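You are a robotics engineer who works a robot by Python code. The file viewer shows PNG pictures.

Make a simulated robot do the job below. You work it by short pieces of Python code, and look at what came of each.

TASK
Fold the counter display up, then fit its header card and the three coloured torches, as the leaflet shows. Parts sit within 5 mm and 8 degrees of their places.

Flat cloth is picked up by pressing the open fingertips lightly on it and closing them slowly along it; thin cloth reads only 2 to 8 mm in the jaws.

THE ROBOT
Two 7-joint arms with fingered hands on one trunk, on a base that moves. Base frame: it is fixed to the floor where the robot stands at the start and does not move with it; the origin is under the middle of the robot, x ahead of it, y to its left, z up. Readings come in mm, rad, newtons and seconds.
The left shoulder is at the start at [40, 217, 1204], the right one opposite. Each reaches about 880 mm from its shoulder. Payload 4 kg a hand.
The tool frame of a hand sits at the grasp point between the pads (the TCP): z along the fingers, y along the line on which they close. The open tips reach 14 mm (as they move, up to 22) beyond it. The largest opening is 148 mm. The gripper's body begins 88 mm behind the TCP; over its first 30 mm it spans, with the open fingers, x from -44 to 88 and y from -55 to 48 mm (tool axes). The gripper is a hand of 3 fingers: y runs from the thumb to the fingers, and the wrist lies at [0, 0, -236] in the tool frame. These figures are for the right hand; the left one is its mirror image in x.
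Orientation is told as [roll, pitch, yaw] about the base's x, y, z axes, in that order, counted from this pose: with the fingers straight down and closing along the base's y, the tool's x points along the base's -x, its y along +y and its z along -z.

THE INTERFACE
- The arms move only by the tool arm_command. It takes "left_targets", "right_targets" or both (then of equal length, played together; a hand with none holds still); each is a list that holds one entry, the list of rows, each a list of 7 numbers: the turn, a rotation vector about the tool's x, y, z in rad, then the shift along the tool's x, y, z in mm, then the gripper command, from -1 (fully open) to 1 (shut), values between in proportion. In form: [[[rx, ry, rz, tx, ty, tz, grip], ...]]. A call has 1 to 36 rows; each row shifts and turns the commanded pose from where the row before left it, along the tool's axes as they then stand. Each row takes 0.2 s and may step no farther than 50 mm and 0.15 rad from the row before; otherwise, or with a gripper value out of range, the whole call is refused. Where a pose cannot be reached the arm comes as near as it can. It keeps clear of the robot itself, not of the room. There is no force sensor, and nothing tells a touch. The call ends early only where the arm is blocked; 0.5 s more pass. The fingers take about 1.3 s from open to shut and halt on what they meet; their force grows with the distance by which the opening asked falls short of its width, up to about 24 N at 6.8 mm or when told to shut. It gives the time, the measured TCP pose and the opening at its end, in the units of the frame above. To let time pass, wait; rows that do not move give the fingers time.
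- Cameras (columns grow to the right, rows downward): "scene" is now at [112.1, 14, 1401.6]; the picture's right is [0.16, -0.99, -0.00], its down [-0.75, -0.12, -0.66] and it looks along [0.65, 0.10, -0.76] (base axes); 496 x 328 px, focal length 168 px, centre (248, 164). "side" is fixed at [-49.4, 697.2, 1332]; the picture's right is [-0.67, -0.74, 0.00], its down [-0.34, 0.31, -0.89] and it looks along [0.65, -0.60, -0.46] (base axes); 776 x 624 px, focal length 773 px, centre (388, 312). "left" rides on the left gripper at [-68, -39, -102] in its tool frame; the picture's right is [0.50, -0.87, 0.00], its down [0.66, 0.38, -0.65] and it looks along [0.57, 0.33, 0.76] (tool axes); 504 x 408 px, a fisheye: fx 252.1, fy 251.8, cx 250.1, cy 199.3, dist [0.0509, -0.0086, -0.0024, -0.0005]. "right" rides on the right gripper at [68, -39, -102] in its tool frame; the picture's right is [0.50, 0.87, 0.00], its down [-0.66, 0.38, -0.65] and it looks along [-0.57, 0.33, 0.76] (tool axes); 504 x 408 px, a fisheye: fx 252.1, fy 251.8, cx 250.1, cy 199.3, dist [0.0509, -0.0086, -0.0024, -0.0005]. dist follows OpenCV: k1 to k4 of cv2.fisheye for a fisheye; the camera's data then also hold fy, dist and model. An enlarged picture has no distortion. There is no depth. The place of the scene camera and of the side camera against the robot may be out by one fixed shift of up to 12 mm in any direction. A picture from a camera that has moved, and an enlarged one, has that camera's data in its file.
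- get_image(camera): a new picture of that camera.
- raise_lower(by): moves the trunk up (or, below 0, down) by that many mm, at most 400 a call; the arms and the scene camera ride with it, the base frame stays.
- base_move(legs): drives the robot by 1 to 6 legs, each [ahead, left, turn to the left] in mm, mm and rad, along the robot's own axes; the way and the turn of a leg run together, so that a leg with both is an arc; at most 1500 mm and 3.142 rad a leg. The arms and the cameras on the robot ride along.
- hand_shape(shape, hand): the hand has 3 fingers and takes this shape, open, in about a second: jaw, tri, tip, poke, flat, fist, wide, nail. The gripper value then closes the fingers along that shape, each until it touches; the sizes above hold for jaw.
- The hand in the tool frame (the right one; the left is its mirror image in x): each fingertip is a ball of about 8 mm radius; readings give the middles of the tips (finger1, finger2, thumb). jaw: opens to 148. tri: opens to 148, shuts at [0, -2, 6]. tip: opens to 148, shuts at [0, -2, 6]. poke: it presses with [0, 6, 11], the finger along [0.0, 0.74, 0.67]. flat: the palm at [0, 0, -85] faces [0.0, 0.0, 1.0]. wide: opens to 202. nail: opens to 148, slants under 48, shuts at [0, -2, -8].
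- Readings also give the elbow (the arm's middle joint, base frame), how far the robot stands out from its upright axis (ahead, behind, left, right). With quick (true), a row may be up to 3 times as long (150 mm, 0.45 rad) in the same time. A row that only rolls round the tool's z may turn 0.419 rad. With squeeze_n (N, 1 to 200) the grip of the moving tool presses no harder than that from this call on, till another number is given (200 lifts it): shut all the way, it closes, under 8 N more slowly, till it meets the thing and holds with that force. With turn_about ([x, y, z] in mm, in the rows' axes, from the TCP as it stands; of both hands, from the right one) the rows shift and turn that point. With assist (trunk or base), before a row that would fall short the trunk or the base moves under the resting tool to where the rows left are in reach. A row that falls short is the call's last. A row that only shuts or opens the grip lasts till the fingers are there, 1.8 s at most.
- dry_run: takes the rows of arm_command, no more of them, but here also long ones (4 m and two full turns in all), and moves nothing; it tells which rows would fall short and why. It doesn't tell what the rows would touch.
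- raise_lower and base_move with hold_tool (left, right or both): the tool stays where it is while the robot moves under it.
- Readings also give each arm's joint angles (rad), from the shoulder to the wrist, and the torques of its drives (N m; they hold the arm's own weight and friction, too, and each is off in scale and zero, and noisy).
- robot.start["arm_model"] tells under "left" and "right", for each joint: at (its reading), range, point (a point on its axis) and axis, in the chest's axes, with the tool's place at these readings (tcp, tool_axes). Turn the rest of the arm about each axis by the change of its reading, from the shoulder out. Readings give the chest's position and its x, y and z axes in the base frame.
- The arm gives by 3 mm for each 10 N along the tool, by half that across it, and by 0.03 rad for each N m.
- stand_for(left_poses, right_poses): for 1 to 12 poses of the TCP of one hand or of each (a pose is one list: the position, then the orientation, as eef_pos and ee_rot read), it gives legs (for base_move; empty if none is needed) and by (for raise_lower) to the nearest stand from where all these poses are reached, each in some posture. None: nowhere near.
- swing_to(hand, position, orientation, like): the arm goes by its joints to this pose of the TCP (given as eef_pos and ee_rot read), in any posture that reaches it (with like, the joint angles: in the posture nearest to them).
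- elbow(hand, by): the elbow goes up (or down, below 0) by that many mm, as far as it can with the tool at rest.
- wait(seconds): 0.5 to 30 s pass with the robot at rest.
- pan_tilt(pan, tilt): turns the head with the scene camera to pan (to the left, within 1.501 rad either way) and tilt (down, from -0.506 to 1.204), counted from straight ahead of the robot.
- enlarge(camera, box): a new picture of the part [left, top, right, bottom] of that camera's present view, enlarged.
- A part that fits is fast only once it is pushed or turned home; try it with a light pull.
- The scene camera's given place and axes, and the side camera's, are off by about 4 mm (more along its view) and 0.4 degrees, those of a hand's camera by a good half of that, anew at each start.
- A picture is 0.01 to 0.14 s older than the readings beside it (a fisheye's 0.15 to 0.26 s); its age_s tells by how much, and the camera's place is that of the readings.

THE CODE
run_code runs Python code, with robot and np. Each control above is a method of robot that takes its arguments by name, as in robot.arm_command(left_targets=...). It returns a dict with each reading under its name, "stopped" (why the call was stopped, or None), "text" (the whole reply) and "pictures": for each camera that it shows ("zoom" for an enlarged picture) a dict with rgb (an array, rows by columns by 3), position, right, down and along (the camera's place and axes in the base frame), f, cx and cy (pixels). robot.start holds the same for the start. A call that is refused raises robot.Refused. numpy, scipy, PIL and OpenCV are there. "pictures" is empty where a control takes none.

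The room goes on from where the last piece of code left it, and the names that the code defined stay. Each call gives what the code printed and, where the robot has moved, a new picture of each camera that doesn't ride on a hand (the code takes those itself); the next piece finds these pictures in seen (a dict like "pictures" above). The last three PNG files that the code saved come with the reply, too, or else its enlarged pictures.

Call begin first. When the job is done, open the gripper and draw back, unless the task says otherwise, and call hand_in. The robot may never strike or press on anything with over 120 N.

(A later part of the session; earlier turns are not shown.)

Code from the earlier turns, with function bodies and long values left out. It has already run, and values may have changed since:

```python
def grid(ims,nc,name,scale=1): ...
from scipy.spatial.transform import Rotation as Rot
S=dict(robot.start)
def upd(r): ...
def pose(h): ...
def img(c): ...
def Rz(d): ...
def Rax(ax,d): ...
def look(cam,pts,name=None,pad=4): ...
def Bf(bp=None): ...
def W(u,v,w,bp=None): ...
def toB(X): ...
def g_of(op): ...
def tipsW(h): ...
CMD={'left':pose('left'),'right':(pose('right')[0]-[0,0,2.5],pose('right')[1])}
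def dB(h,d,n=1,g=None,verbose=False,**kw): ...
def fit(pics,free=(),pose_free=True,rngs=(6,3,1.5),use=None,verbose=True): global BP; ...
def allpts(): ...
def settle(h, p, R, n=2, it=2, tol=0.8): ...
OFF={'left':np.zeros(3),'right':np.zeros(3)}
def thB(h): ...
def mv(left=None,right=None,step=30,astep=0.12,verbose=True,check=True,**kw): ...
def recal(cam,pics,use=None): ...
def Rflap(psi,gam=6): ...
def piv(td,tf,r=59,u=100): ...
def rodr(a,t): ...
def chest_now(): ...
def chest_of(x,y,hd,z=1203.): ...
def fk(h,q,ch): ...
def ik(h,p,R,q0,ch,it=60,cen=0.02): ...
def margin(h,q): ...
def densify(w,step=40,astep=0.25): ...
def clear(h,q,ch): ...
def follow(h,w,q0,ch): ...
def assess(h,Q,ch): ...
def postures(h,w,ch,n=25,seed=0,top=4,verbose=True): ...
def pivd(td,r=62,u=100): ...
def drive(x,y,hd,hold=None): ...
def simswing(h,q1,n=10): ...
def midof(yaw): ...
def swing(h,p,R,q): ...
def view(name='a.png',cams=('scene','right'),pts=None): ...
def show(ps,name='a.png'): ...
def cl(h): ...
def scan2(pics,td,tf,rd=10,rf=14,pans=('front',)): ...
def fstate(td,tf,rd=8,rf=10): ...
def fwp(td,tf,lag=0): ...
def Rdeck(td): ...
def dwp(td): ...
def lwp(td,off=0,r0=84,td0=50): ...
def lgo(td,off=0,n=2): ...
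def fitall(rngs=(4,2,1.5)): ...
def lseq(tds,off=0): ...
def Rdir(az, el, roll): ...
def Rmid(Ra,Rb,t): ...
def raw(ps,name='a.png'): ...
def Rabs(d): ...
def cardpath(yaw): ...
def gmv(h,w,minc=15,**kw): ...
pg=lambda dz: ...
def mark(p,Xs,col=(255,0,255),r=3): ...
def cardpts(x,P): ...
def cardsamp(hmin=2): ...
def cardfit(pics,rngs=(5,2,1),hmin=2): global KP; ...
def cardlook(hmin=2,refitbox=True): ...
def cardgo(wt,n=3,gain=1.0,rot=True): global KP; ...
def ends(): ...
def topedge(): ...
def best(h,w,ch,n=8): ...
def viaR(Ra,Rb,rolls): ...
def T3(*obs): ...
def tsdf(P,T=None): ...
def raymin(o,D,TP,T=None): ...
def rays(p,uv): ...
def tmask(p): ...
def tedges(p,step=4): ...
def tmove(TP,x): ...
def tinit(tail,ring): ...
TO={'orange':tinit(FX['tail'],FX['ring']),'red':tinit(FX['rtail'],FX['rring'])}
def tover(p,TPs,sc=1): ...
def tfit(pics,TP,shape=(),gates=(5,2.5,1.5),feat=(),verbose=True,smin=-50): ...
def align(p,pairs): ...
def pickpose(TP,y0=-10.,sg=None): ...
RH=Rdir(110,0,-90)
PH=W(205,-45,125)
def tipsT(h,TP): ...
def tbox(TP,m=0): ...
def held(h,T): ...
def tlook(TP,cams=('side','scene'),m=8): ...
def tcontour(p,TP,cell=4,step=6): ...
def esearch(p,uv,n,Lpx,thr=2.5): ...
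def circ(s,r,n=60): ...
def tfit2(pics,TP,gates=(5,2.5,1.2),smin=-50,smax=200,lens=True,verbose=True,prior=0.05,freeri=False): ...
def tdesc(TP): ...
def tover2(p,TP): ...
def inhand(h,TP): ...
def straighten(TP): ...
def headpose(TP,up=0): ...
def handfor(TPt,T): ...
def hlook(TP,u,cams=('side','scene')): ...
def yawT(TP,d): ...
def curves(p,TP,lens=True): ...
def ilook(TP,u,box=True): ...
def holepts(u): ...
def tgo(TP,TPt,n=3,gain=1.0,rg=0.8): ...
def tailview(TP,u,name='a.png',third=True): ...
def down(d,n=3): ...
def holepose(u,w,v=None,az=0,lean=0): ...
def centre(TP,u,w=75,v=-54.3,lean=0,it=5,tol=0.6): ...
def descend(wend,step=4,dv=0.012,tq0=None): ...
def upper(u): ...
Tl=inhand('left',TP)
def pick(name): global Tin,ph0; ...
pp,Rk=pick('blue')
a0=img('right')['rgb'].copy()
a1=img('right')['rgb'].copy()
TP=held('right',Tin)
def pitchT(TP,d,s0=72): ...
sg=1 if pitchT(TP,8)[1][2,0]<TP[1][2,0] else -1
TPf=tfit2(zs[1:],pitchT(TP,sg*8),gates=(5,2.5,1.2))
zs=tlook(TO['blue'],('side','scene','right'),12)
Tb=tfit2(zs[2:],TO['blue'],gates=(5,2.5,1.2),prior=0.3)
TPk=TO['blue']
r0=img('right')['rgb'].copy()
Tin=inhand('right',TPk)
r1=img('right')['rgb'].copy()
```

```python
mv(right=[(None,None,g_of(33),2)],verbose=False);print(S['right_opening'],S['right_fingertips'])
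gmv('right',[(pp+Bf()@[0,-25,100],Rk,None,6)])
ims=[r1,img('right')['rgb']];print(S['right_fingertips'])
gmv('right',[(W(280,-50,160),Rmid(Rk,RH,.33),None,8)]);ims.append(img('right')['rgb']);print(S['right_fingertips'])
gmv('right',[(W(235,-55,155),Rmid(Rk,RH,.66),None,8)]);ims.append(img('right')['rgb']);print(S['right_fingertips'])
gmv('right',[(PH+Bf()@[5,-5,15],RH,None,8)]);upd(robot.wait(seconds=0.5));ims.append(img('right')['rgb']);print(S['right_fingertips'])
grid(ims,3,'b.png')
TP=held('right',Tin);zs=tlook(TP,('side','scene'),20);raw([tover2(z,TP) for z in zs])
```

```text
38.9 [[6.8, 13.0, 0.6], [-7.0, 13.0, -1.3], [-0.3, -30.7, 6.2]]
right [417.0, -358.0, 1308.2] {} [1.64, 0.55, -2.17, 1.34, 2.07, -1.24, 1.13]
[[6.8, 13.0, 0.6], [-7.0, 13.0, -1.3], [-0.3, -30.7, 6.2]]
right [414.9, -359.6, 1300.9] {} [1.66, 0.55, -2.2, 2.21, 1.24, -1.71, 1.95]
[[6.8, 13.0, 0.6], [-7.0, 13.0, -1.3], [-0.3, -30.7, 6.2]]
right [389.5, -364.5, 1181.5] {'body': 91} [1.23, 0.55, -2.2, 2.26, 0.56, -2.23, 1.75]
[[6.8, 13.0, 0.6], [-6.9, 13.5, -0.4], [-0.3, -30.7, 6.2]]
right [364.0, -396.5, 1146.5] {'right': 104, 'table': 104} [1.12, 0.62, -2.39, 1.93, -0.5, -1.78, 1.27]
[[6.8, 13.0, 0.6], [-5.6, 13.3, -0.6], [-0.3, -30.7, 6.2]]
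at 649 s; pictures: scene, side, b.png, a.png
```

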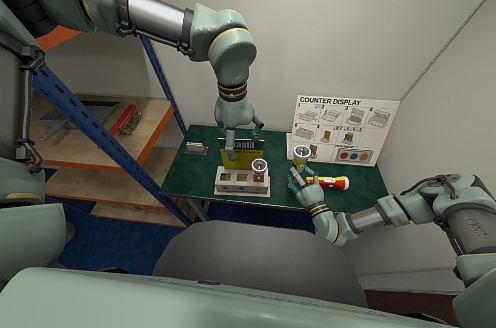

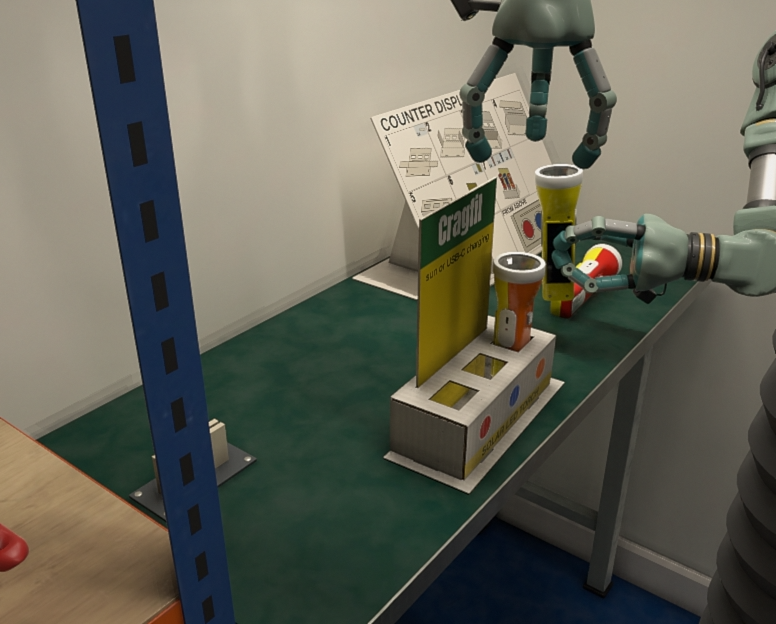

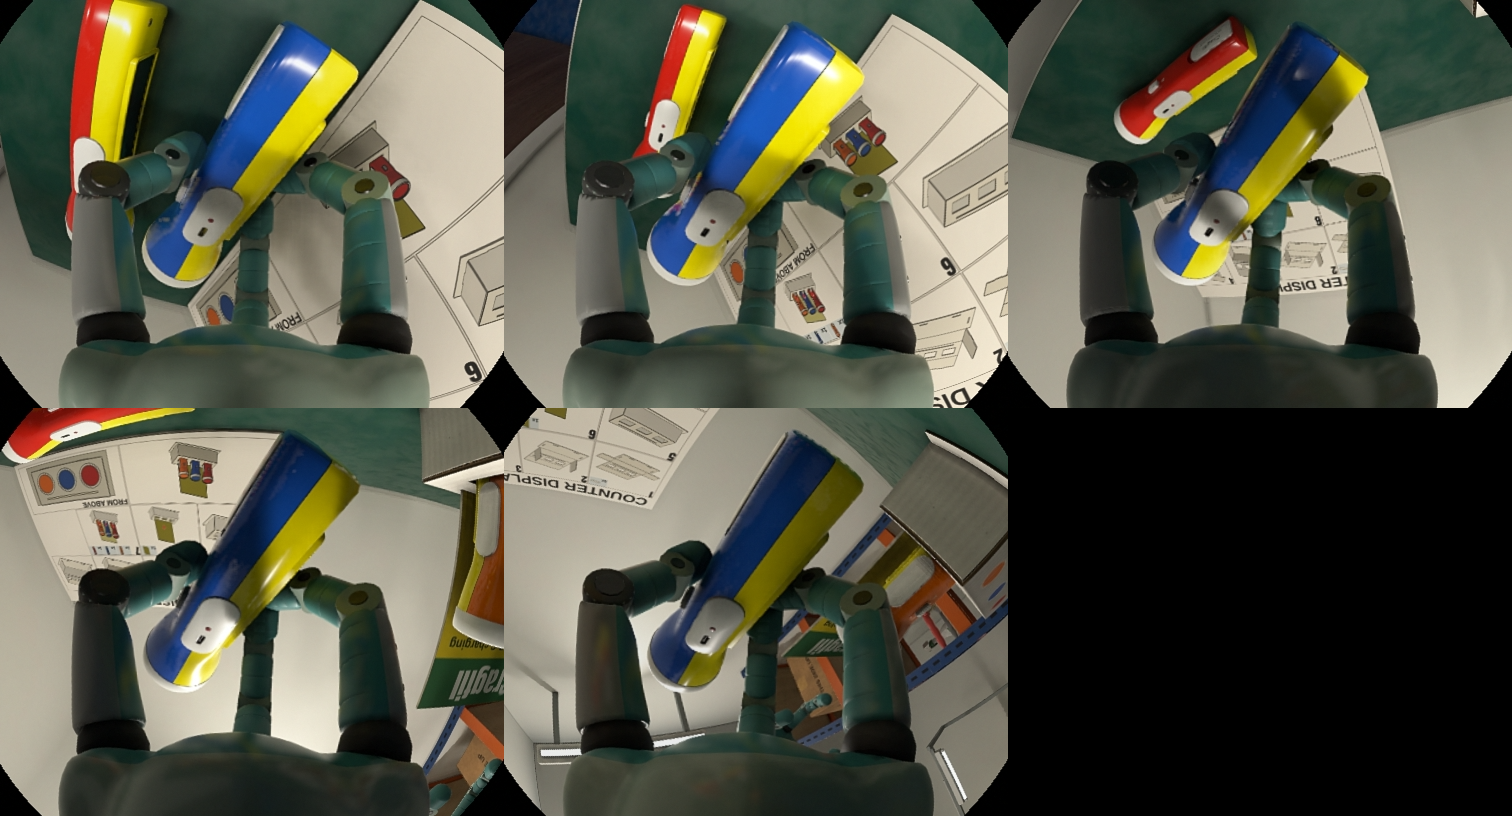

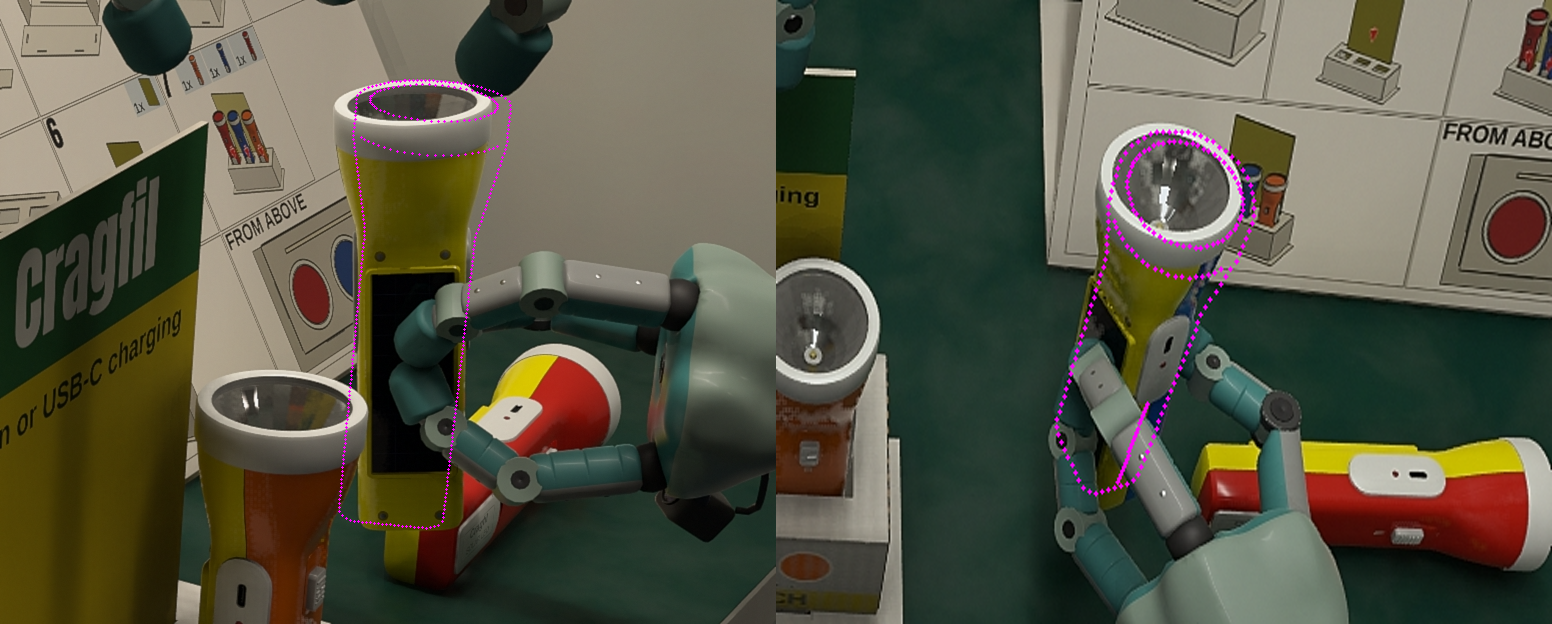

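```python
def prep_handover(TP):
    global Tin
    Tin=inhand('right',TP)
    # wanted torch pose: as in the first handover
    M=Rz(22.5+90)@Rax([1,0,0],-12.5)@np.array([[0,-1,0],[0,0,1],[1,0,0.]]);TPt=(W(226,-38,60),Bf()@M);print('want',tdesc(TPt))
    gmv('right',[(*handfor(TPt,Tin),None,5)]);upd(robot.wait(seconds=0.5))
    TP=held('right',Tin);TP=tfit2(tlook(TP,('side','scene'),15),TP,gates=(4,2,1.2))
    pl,Rl=headpose(TP)
    gmv('left',[(W(120,-80,335),Rmid(CMD['left'][1],Rl,.5),g_of(86)),(pl+[0,0,70],Rl)])
    print(settle('left',pl+[0,0,42],Rl));upd(robot.wait(seconds=0.5))
    zs=tlook(TP,('side','scene','left'),20);TP=tfit2(zs[:2],TP,gates=(3,1.5));print(tipsT('left',TP))
    raw([mark(tover2(z,TP),tipsW('left')) for z in zs]);return TP
T0=[pitchT(TP,d) for d in(-5.5,5.5)];T0=max(T0,key=lambda T:toB(T[0]+170*T[1][:,0])[1])
TP=tfit2(zs,T0,gates=(4,2,1.2))
TP=prep_handover(TP)
```

```text
[90, 60] [60, 45] med 0.33 tail [217.4, -49.7, 67.5] head [213.6, -33.7, 236.7] lean(u,v) [-1.3, 5.4] switch az 21.8
want tail [226.0, -38.0, 60.0] head [192.0, -52.1, 226.0] lean(u,v) [-11.5, -4.8] switch az 22.5
right [343.9, -398.2, 1117.5] {'right': 105, 'table': 84} [1.0, 0.63, -2.3, 1.8, -0.67, -1.76, 1.08]
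[123, 45] [60, 89] med 0.28 tail [228.8, -36.1, 62.9] head [191.9, -53.2, 227.9] lean(u,v) [-12.5, -5.8] switch az 23.3
left [334.9, 165.3, 1407.3] {} [1.9, -0.12, -1.96, 1.34, -1.56, 1.47, -0.21]
[-1.   0.6 -0.5]
[121, 25] [60, 67] med 0.29 tail [229.4, -35.9, 63.2] head [192.0, -53.4, 228.1] lean(u,v) [-12.7, -5.9] switch az 22.4
[[202.9, -45.6, 15.2], [203.6, 42.5, 14.0], [185.9, -2.9, -59.0]]
at 656 s; pictures: scene, side, a.png
```

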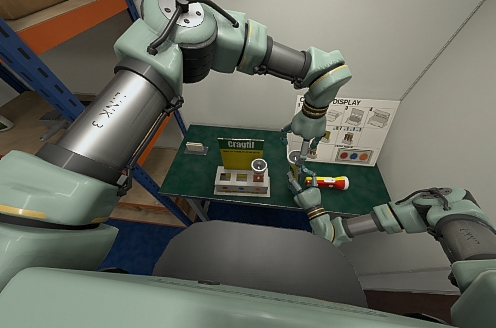

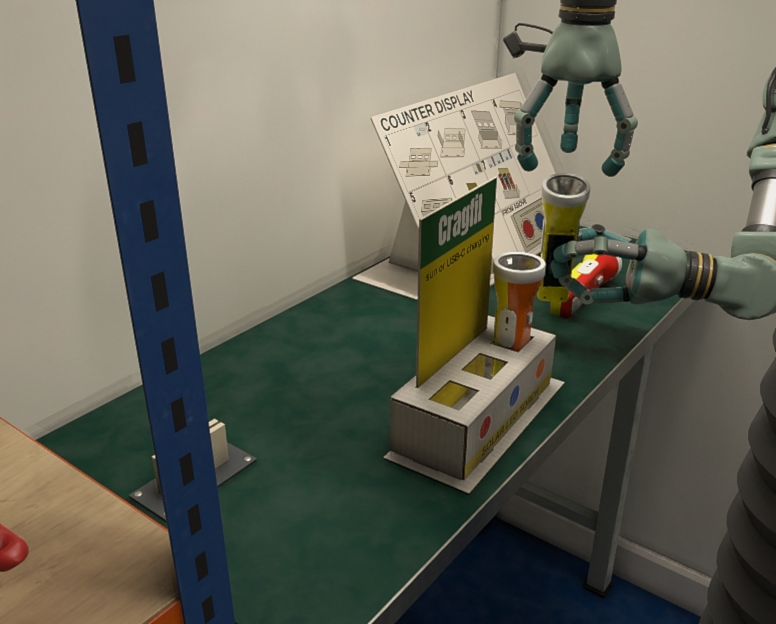

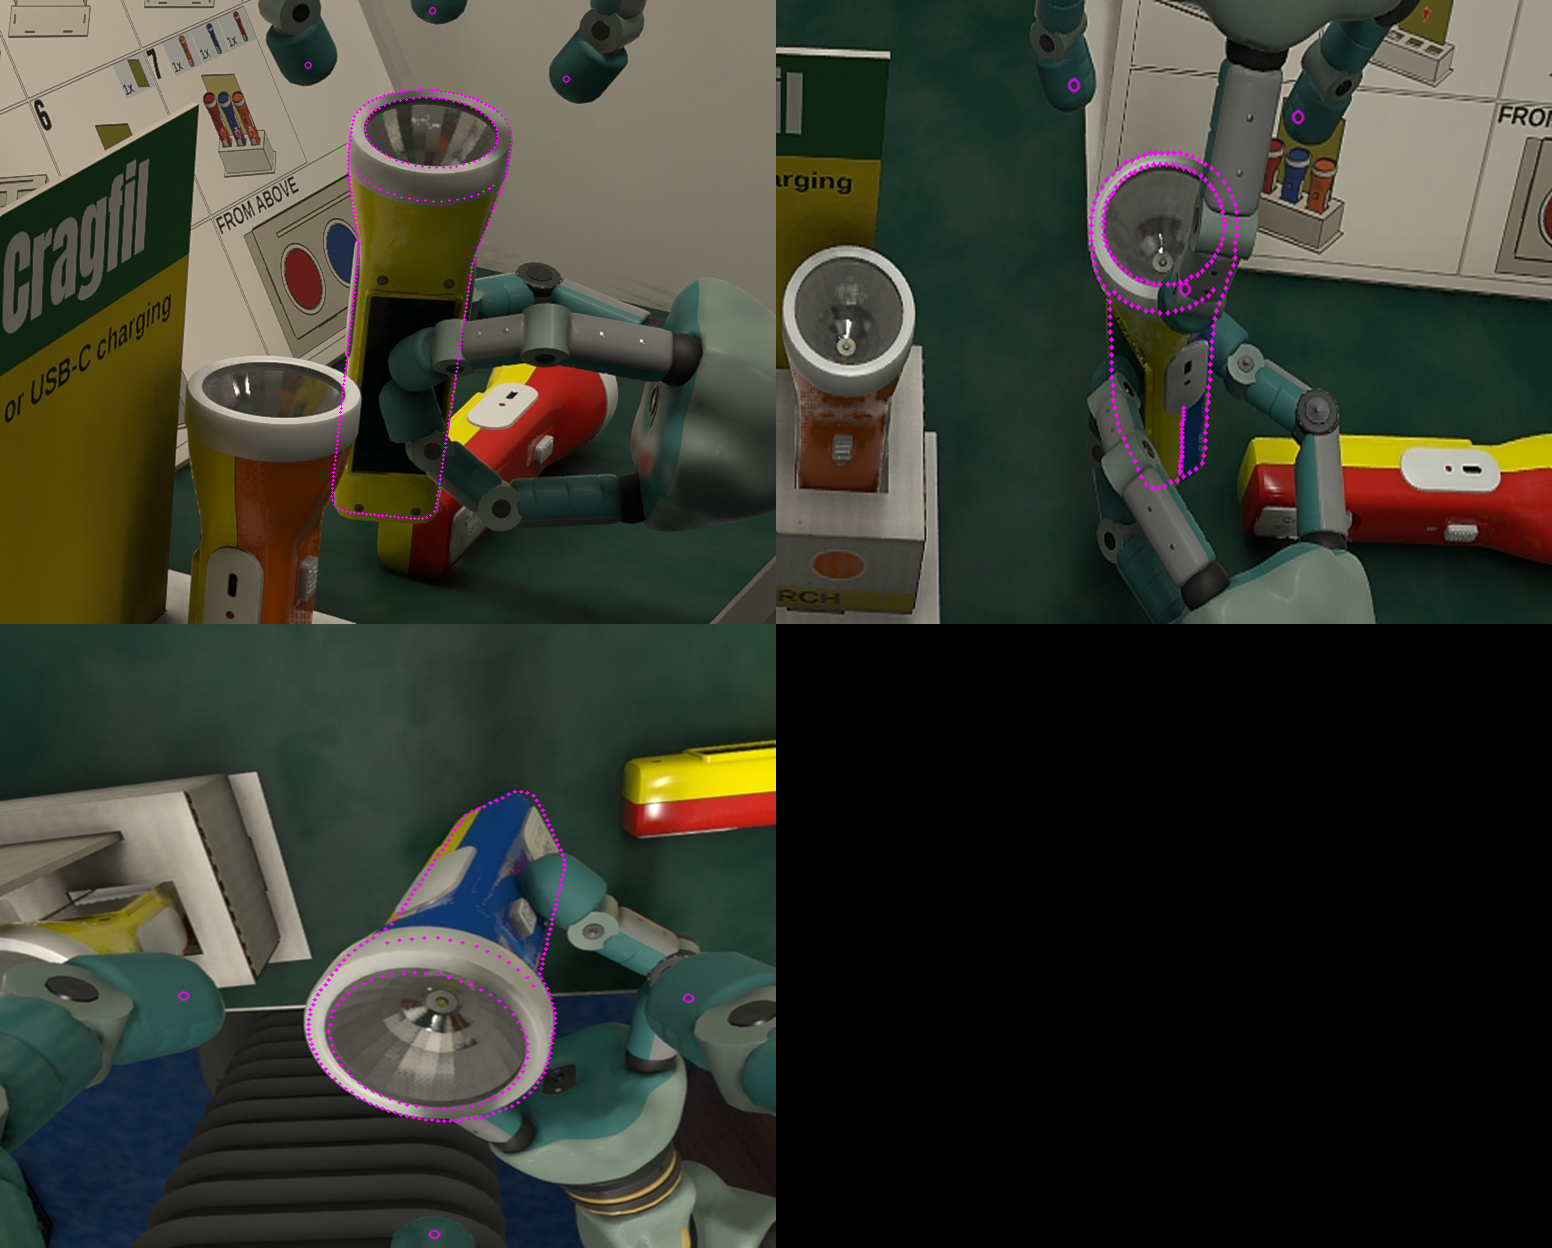

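```python
def take(TP):
    pl,Rl=headpose(TP)
    mv(left=[(pl+[0,0,12]+OFF['left'],Rl,None,3)],verbose=False)
    print(settle('left',pl,Rl),tipsT('left',TP))
    mv(left=[(None,None,g_of(64),3)],verbose=False);print(tipsT('left',TP))
    mv(left=[(None,None,g_of(46),5),(None,None,1,2)],verbose=False,squeeze_n=16);print(S['left_opening'],S['left_fingertips'],tipsT('left',TP))
    upd(robot.wait(seconds=0.5))
    zs=tlook(TP,('side','scene','left'),20);TP=tfit2(zs[:2],TP,gates=(3,1.5))
    raw([mark(tover2(z,TP),tipsW('left')) for z in zs]);return TP
TP=take(TP)
```

```text
[-0.  -0.1 -1. ] [[161.5, -44.0, 24.0], [162.2, 44.1, 24.2], [145.3, -0.2, -49.7]]
[[161.0, -34.9, 21.7], [160.7, 34.5, 19.9], [148.5, 0.3, -38.4]]
54.3 [[-28.9, 17.7, 5.1], [29.7, 17.5, 5.1], [0.1, -33.7, 5.2]] [[160.9, -29.1, 17.3], [160.6, 29.5, 17.2], [149.2, -0.0, -32.7]]
[97, 28] [59, 66] med 0.29 tail [229.4, -35.6, 63.1] head [193.3, -53.9, 228.2] lean(u,v) [-12.3, -6.2] switch az 21.4
at 664 s; pictures: scene, side, a.png
```

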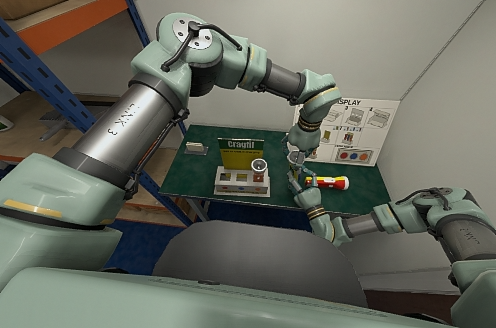

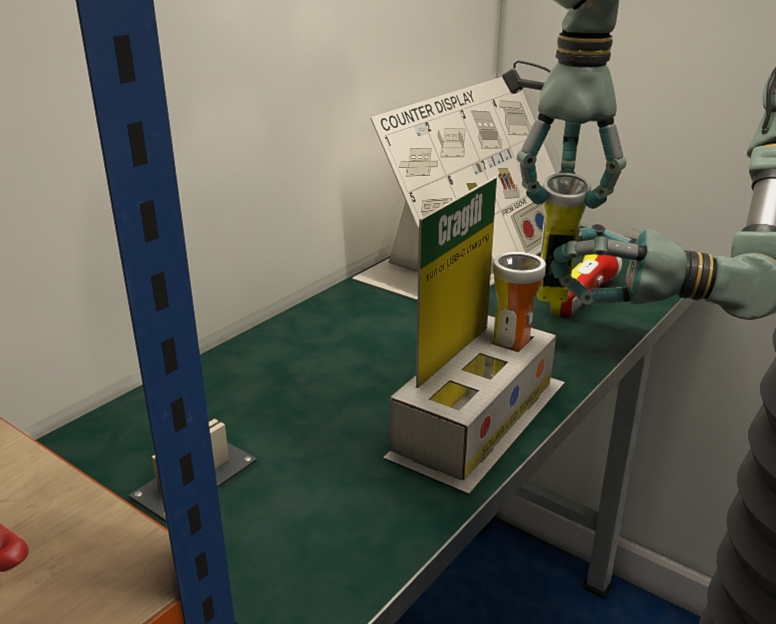

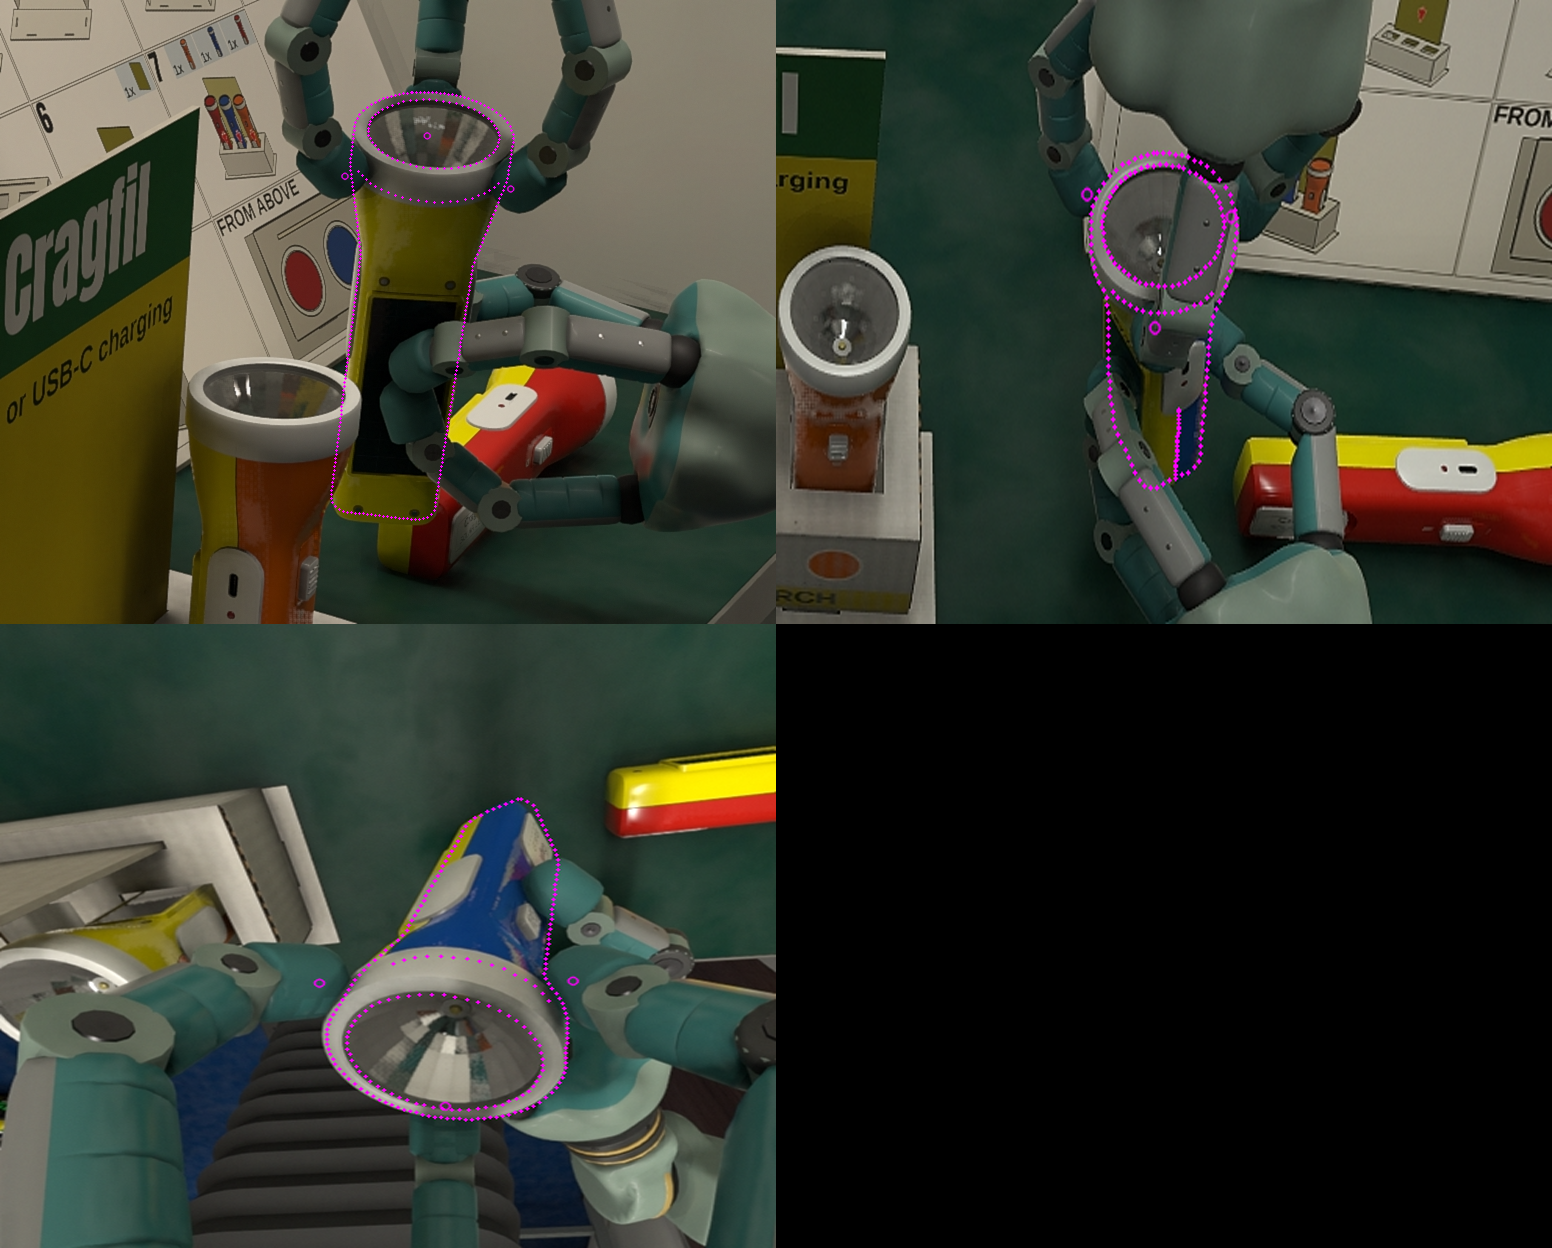

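```python
def letgo(TP):
    global Tl
    Tl=inhand('left',TP)
    mv(right=[(None,None,g_of(44),3),(None,None,g_of(60),4),(None,None,g_of(78),2)],verbose=False);print(tipsT('right',TP))
    pR,RR_=CMD['right'];gmv('right',[(pR-RR_[:,2]*60,RR_,None,4)])
    upd(robot.wait(seconds=0.5));print(S['left_fingertips'],S['left_opening'])
    TP=held('left',Tl);TP=tfit2(tlook(TP,('side','scene'),12),TP,gates=(4,2,1.2));Tl=inhand('left',TP);return TP
def carry(u):
    H=lambda *a,**k:handfor(holepose(*a,**k),Tl)
    gmv('left',[(*H(190,100,-45,az=111),None,5)]);gmv('left',[(*H(185,110,-50,az=55),None,8),(*H(170,125,-62),None,8)])
    gmv('left',[(*H(160,198,-62),None,5)])
    gmv('left',[(*H(u,198,-58),None,int((160-u)/18))])
    gmv('left',[(*H(u,165,-56),None,3)])
TP=letgo(TP);carry(0)
upd(robot.wait(seconds=0.5));TP=held('left',Tl);print(tdesc(TP),S['left_fingertips'])
```

```text
[[33.6, -2.7, 35.6], [112.8, 2.0, 34.3], [73.2, -0.4, -36.3]]
right [301.2, -443.1, 1098.2] {'right': 65} [0.84, 0.76, -2.18, 1.88, -0.86, -1.69, 0.98]
[[-28.9, 17.7, 5.1], [29.7, 17.5, 5.1], [0.1, -33.7, 5.2]] 54.5
[115, 44] [57, 67] med 0.22 tail [229.0, -35.7, 63.0] head [194.1, -53.5, 228.4] lean(u,v) [-11.9, -6.0] switch az 22.0
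left [340.6, 103.8, 1379.2] {} [1.84, -0.3, -2.1, 1.01, -1.52, 1.72, -0.52]
left [333.2, 180.4, 1434.7] {} [1.99, -0.08, -2.0, 1.63, -1.75, 1.34, -1.84]
left [307.3, 191.5, 1477.0] {} [2.11, -0.03, -1.94, 1.62, -1.65, 1.44, -1.97]
left [257.7, 337.8, 1488.2] {'shelf': 103} [2.18, 0.38, -2.04, 1.98, -1.73, 1.39, -2.01]
left [269.4, 338.2, 1464.1] {'shelf': 101} [2.12, 0.38, -2.06, 2.0, -1.8, 1.34, -1.95]
tail [-0.2, -57.1, 164.2] head [0.3, -56.4, 334.2] lean(u,v) [0.2, 0.2] switch az -90.2 [[-28.9, 17.7, 5.1], [29.7, 17.5, 5.1], [0.1, -33.7, 5.2]]
at 679 s; pictures: scene, side, 2179_zoom.png, 2181_zoom.png
```

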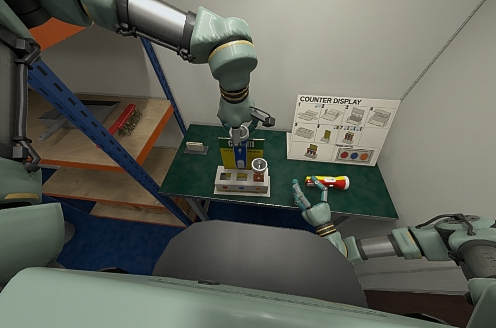

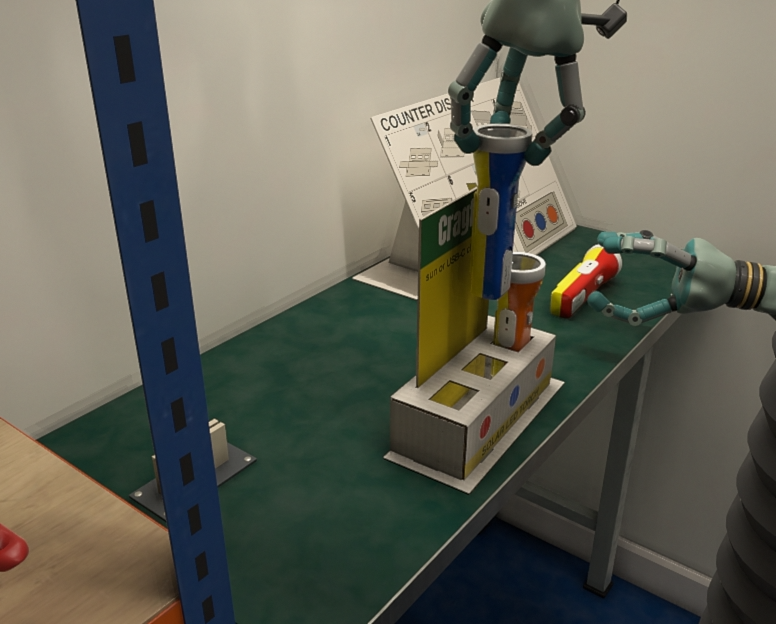

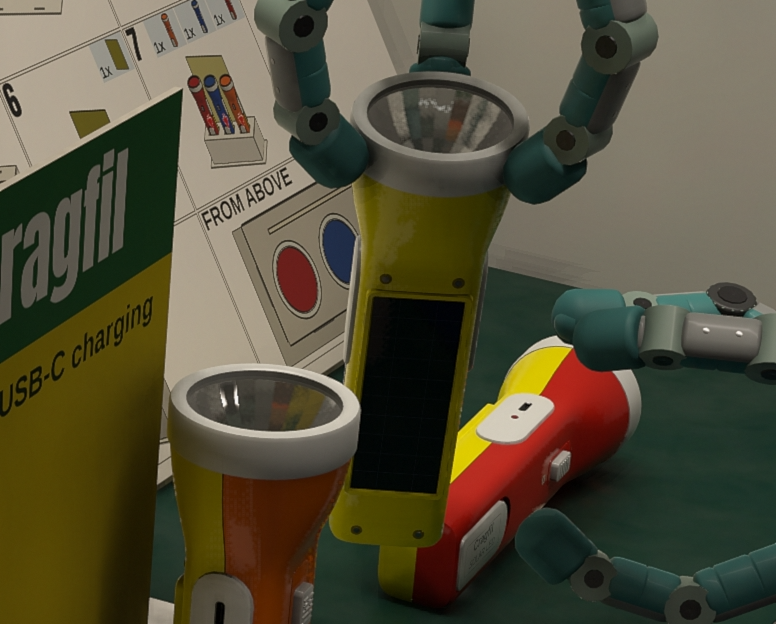

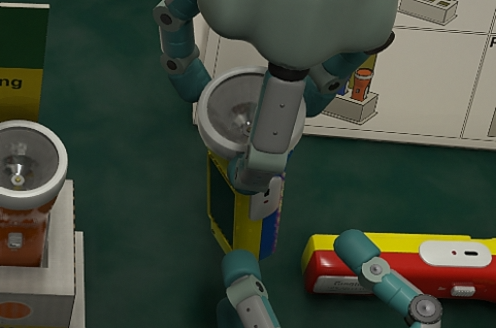

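```python
gmv('left',[(*handfor(holepose(0,87,-55),Tl),None,6)]);upd(robot.wait(seconds=0.5));TP=held('left',Tl)
p1=look('side',allpts(),None,8);p2=look('scene',allpts(),None,6);fit([p1,p2],use=['base','deck'],rngs=(2,1.2));recal('scene',[p2],['base','deck'])
zs=hlook(TP,0)
TP=tfit2(zs,TP,gates=(4,2,1.2,0.8))
tailview(TP,0)
```

```text
left [297.7, 335.7, 1422.5] {'shelf': 104} [1.97, 0.35, -2.14, 2.01, -1.97, 1.25, -1.8]
fit [488.3 131.3 804.6] 13.55 {'back': 90.4, 'wl': 89.7, 'wr': 89.8, 'deck': 89.4, 'front': 90.0} [(62, 0.09), (67, 0.14)] {'base': 50, 'wl': 0, 'wr': 0, 'deck': 79, 'front': 0}
scene [-2.5 -1.7  3.8  0.9  0.9  6.1] 0.13037705519075615
[104, 48] [81, 76] med 0.19 tail [-0.7, -52.3, 86.5] head [-0.6, -54.2, 256.5] lean(u,v) [0.0, -0.6] switch az -86.3
at 682 s; pictures: scene, side, a.png
```

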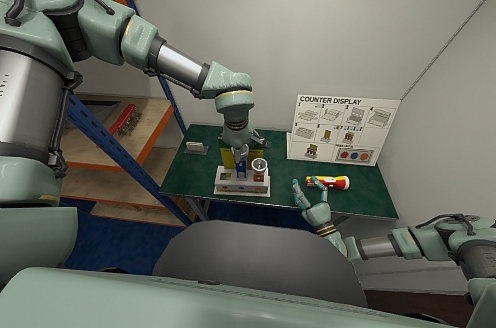

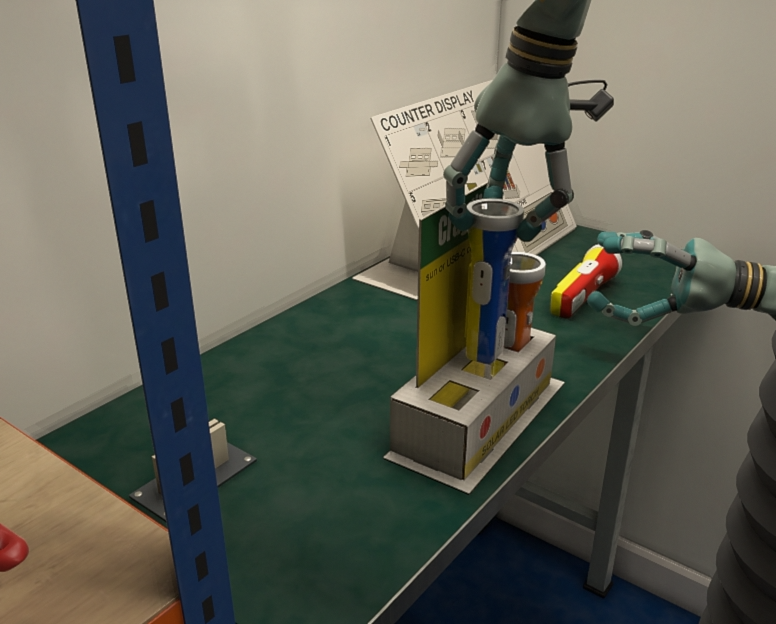

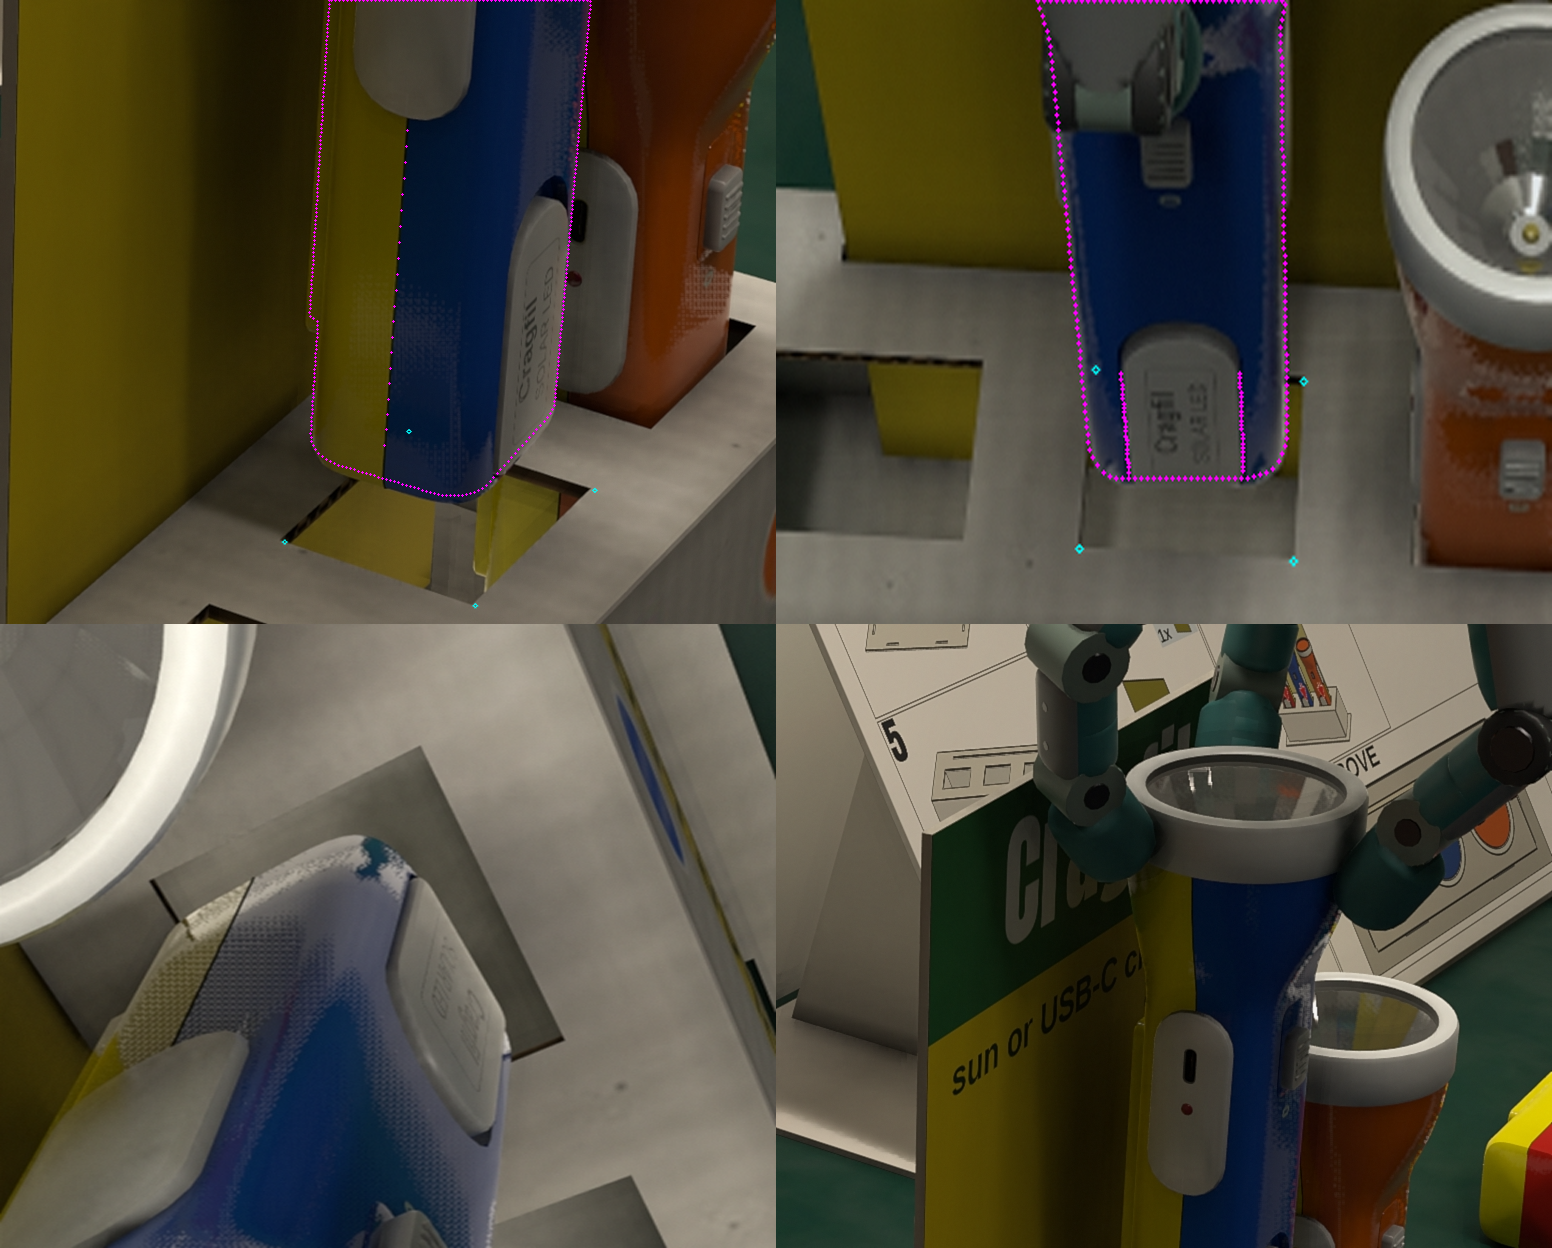

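```python
TP=tgo(TP,holepose(0,76,-54.0,0,0.4),3,0.9,0.9);TP=tfit2(hlook(TP,0),TP,gates=(2.5,1.2,0.8))
TP=centre(TP,0.0,w=74.5,v=-54.0,lean=0.4)
hp_=holepts(0);Tl=inhand('left',TP);print('lag0',(toB(pose('left')[0])-toB(CMD['left'][0])).round(1),S['left_joint torques'][0])
raw([look('side',hp_,None,4),look('left',hp_,None,3)])
```

```text
[108, 53] [115, 65] med 0.21 tail [0.8, -54.2, 73.6] head [0.3, -55.4, 243.6] lean(u,v) [-0.2, -0.4] switch az -90.0
lag0 [-0.2 -0.  -2.2] 17.42
at 683 s; pictures: scene, side, a.png
```

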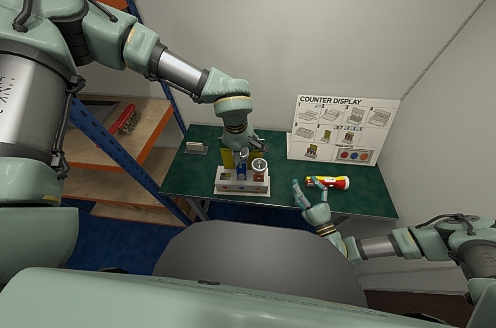

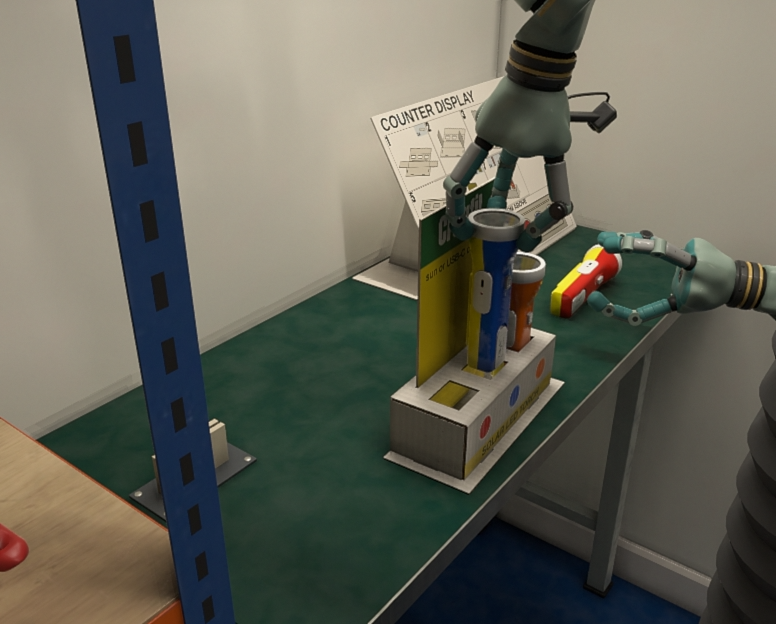

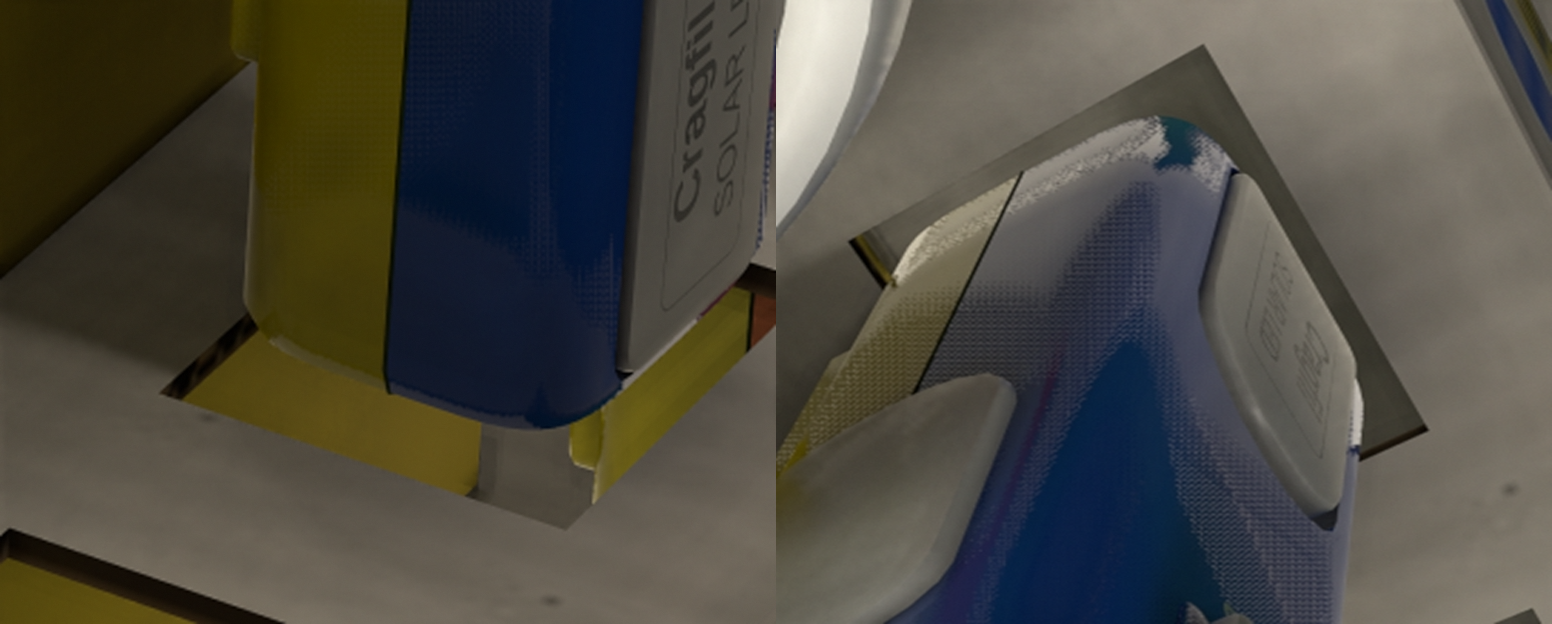

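```python
dB('left',[-0.3,0,-1],1)
ok=descend(36,step=3.5,dv=0.0,tq0=17.45)
upd(robot.wait(seconds=0.5));T_=held('left',Tl);TP=tfit2(hlook(T_,0),T_,gates=(2.5,1.2),smin=70-toB(T_[0])[2]+8)
raw([look('side',hp_,None,10),look('left',hp_,None,10),upper(0),mark(topedge(),np.array([W(-80,-15.7,260)]),r=4)])
```

```text
[ -0.1 -54.2  69.3] lag -2.0 tq 16.67
[ -0.6 -55.9  67. ] lag -0.8 tq 16.64
[  0.  -55.1  64.9] lag 0.6 tq 16.5
[  0.9 -55.2  60.2] lag -0.6 tq 16.48
[  0.9 -55.1  55.2] lag -2.1 tq 16.78
[ -0.4 -54.7  51.3] lag -2.5 tq 16.91
[  1.  -54.8  48.5] lag -1.8 tq 16.78
[  0.7 -55.6  45.5] lag -1.3 tq 16.66
[ -0.5 -55.7  42.2] lag -1.1 tq 16.44
[ -0.6 -56.7  38.4] lag -1.4 tq 16.54
[  1.6 -54.8  36.8] lag -0.6 tq 16.78
[  1.7 -54.6  36.3] lag -0.3 tq 16.72
[101, 22] [70, 24] med 0.17 tail [1.3, -54.3, 36.5] head [1.3, -57.2, 206.4] lean(u,v) [-0.0, -1.0] switch az -89.8
at 693 s; pictures: scene, side, a.png
```

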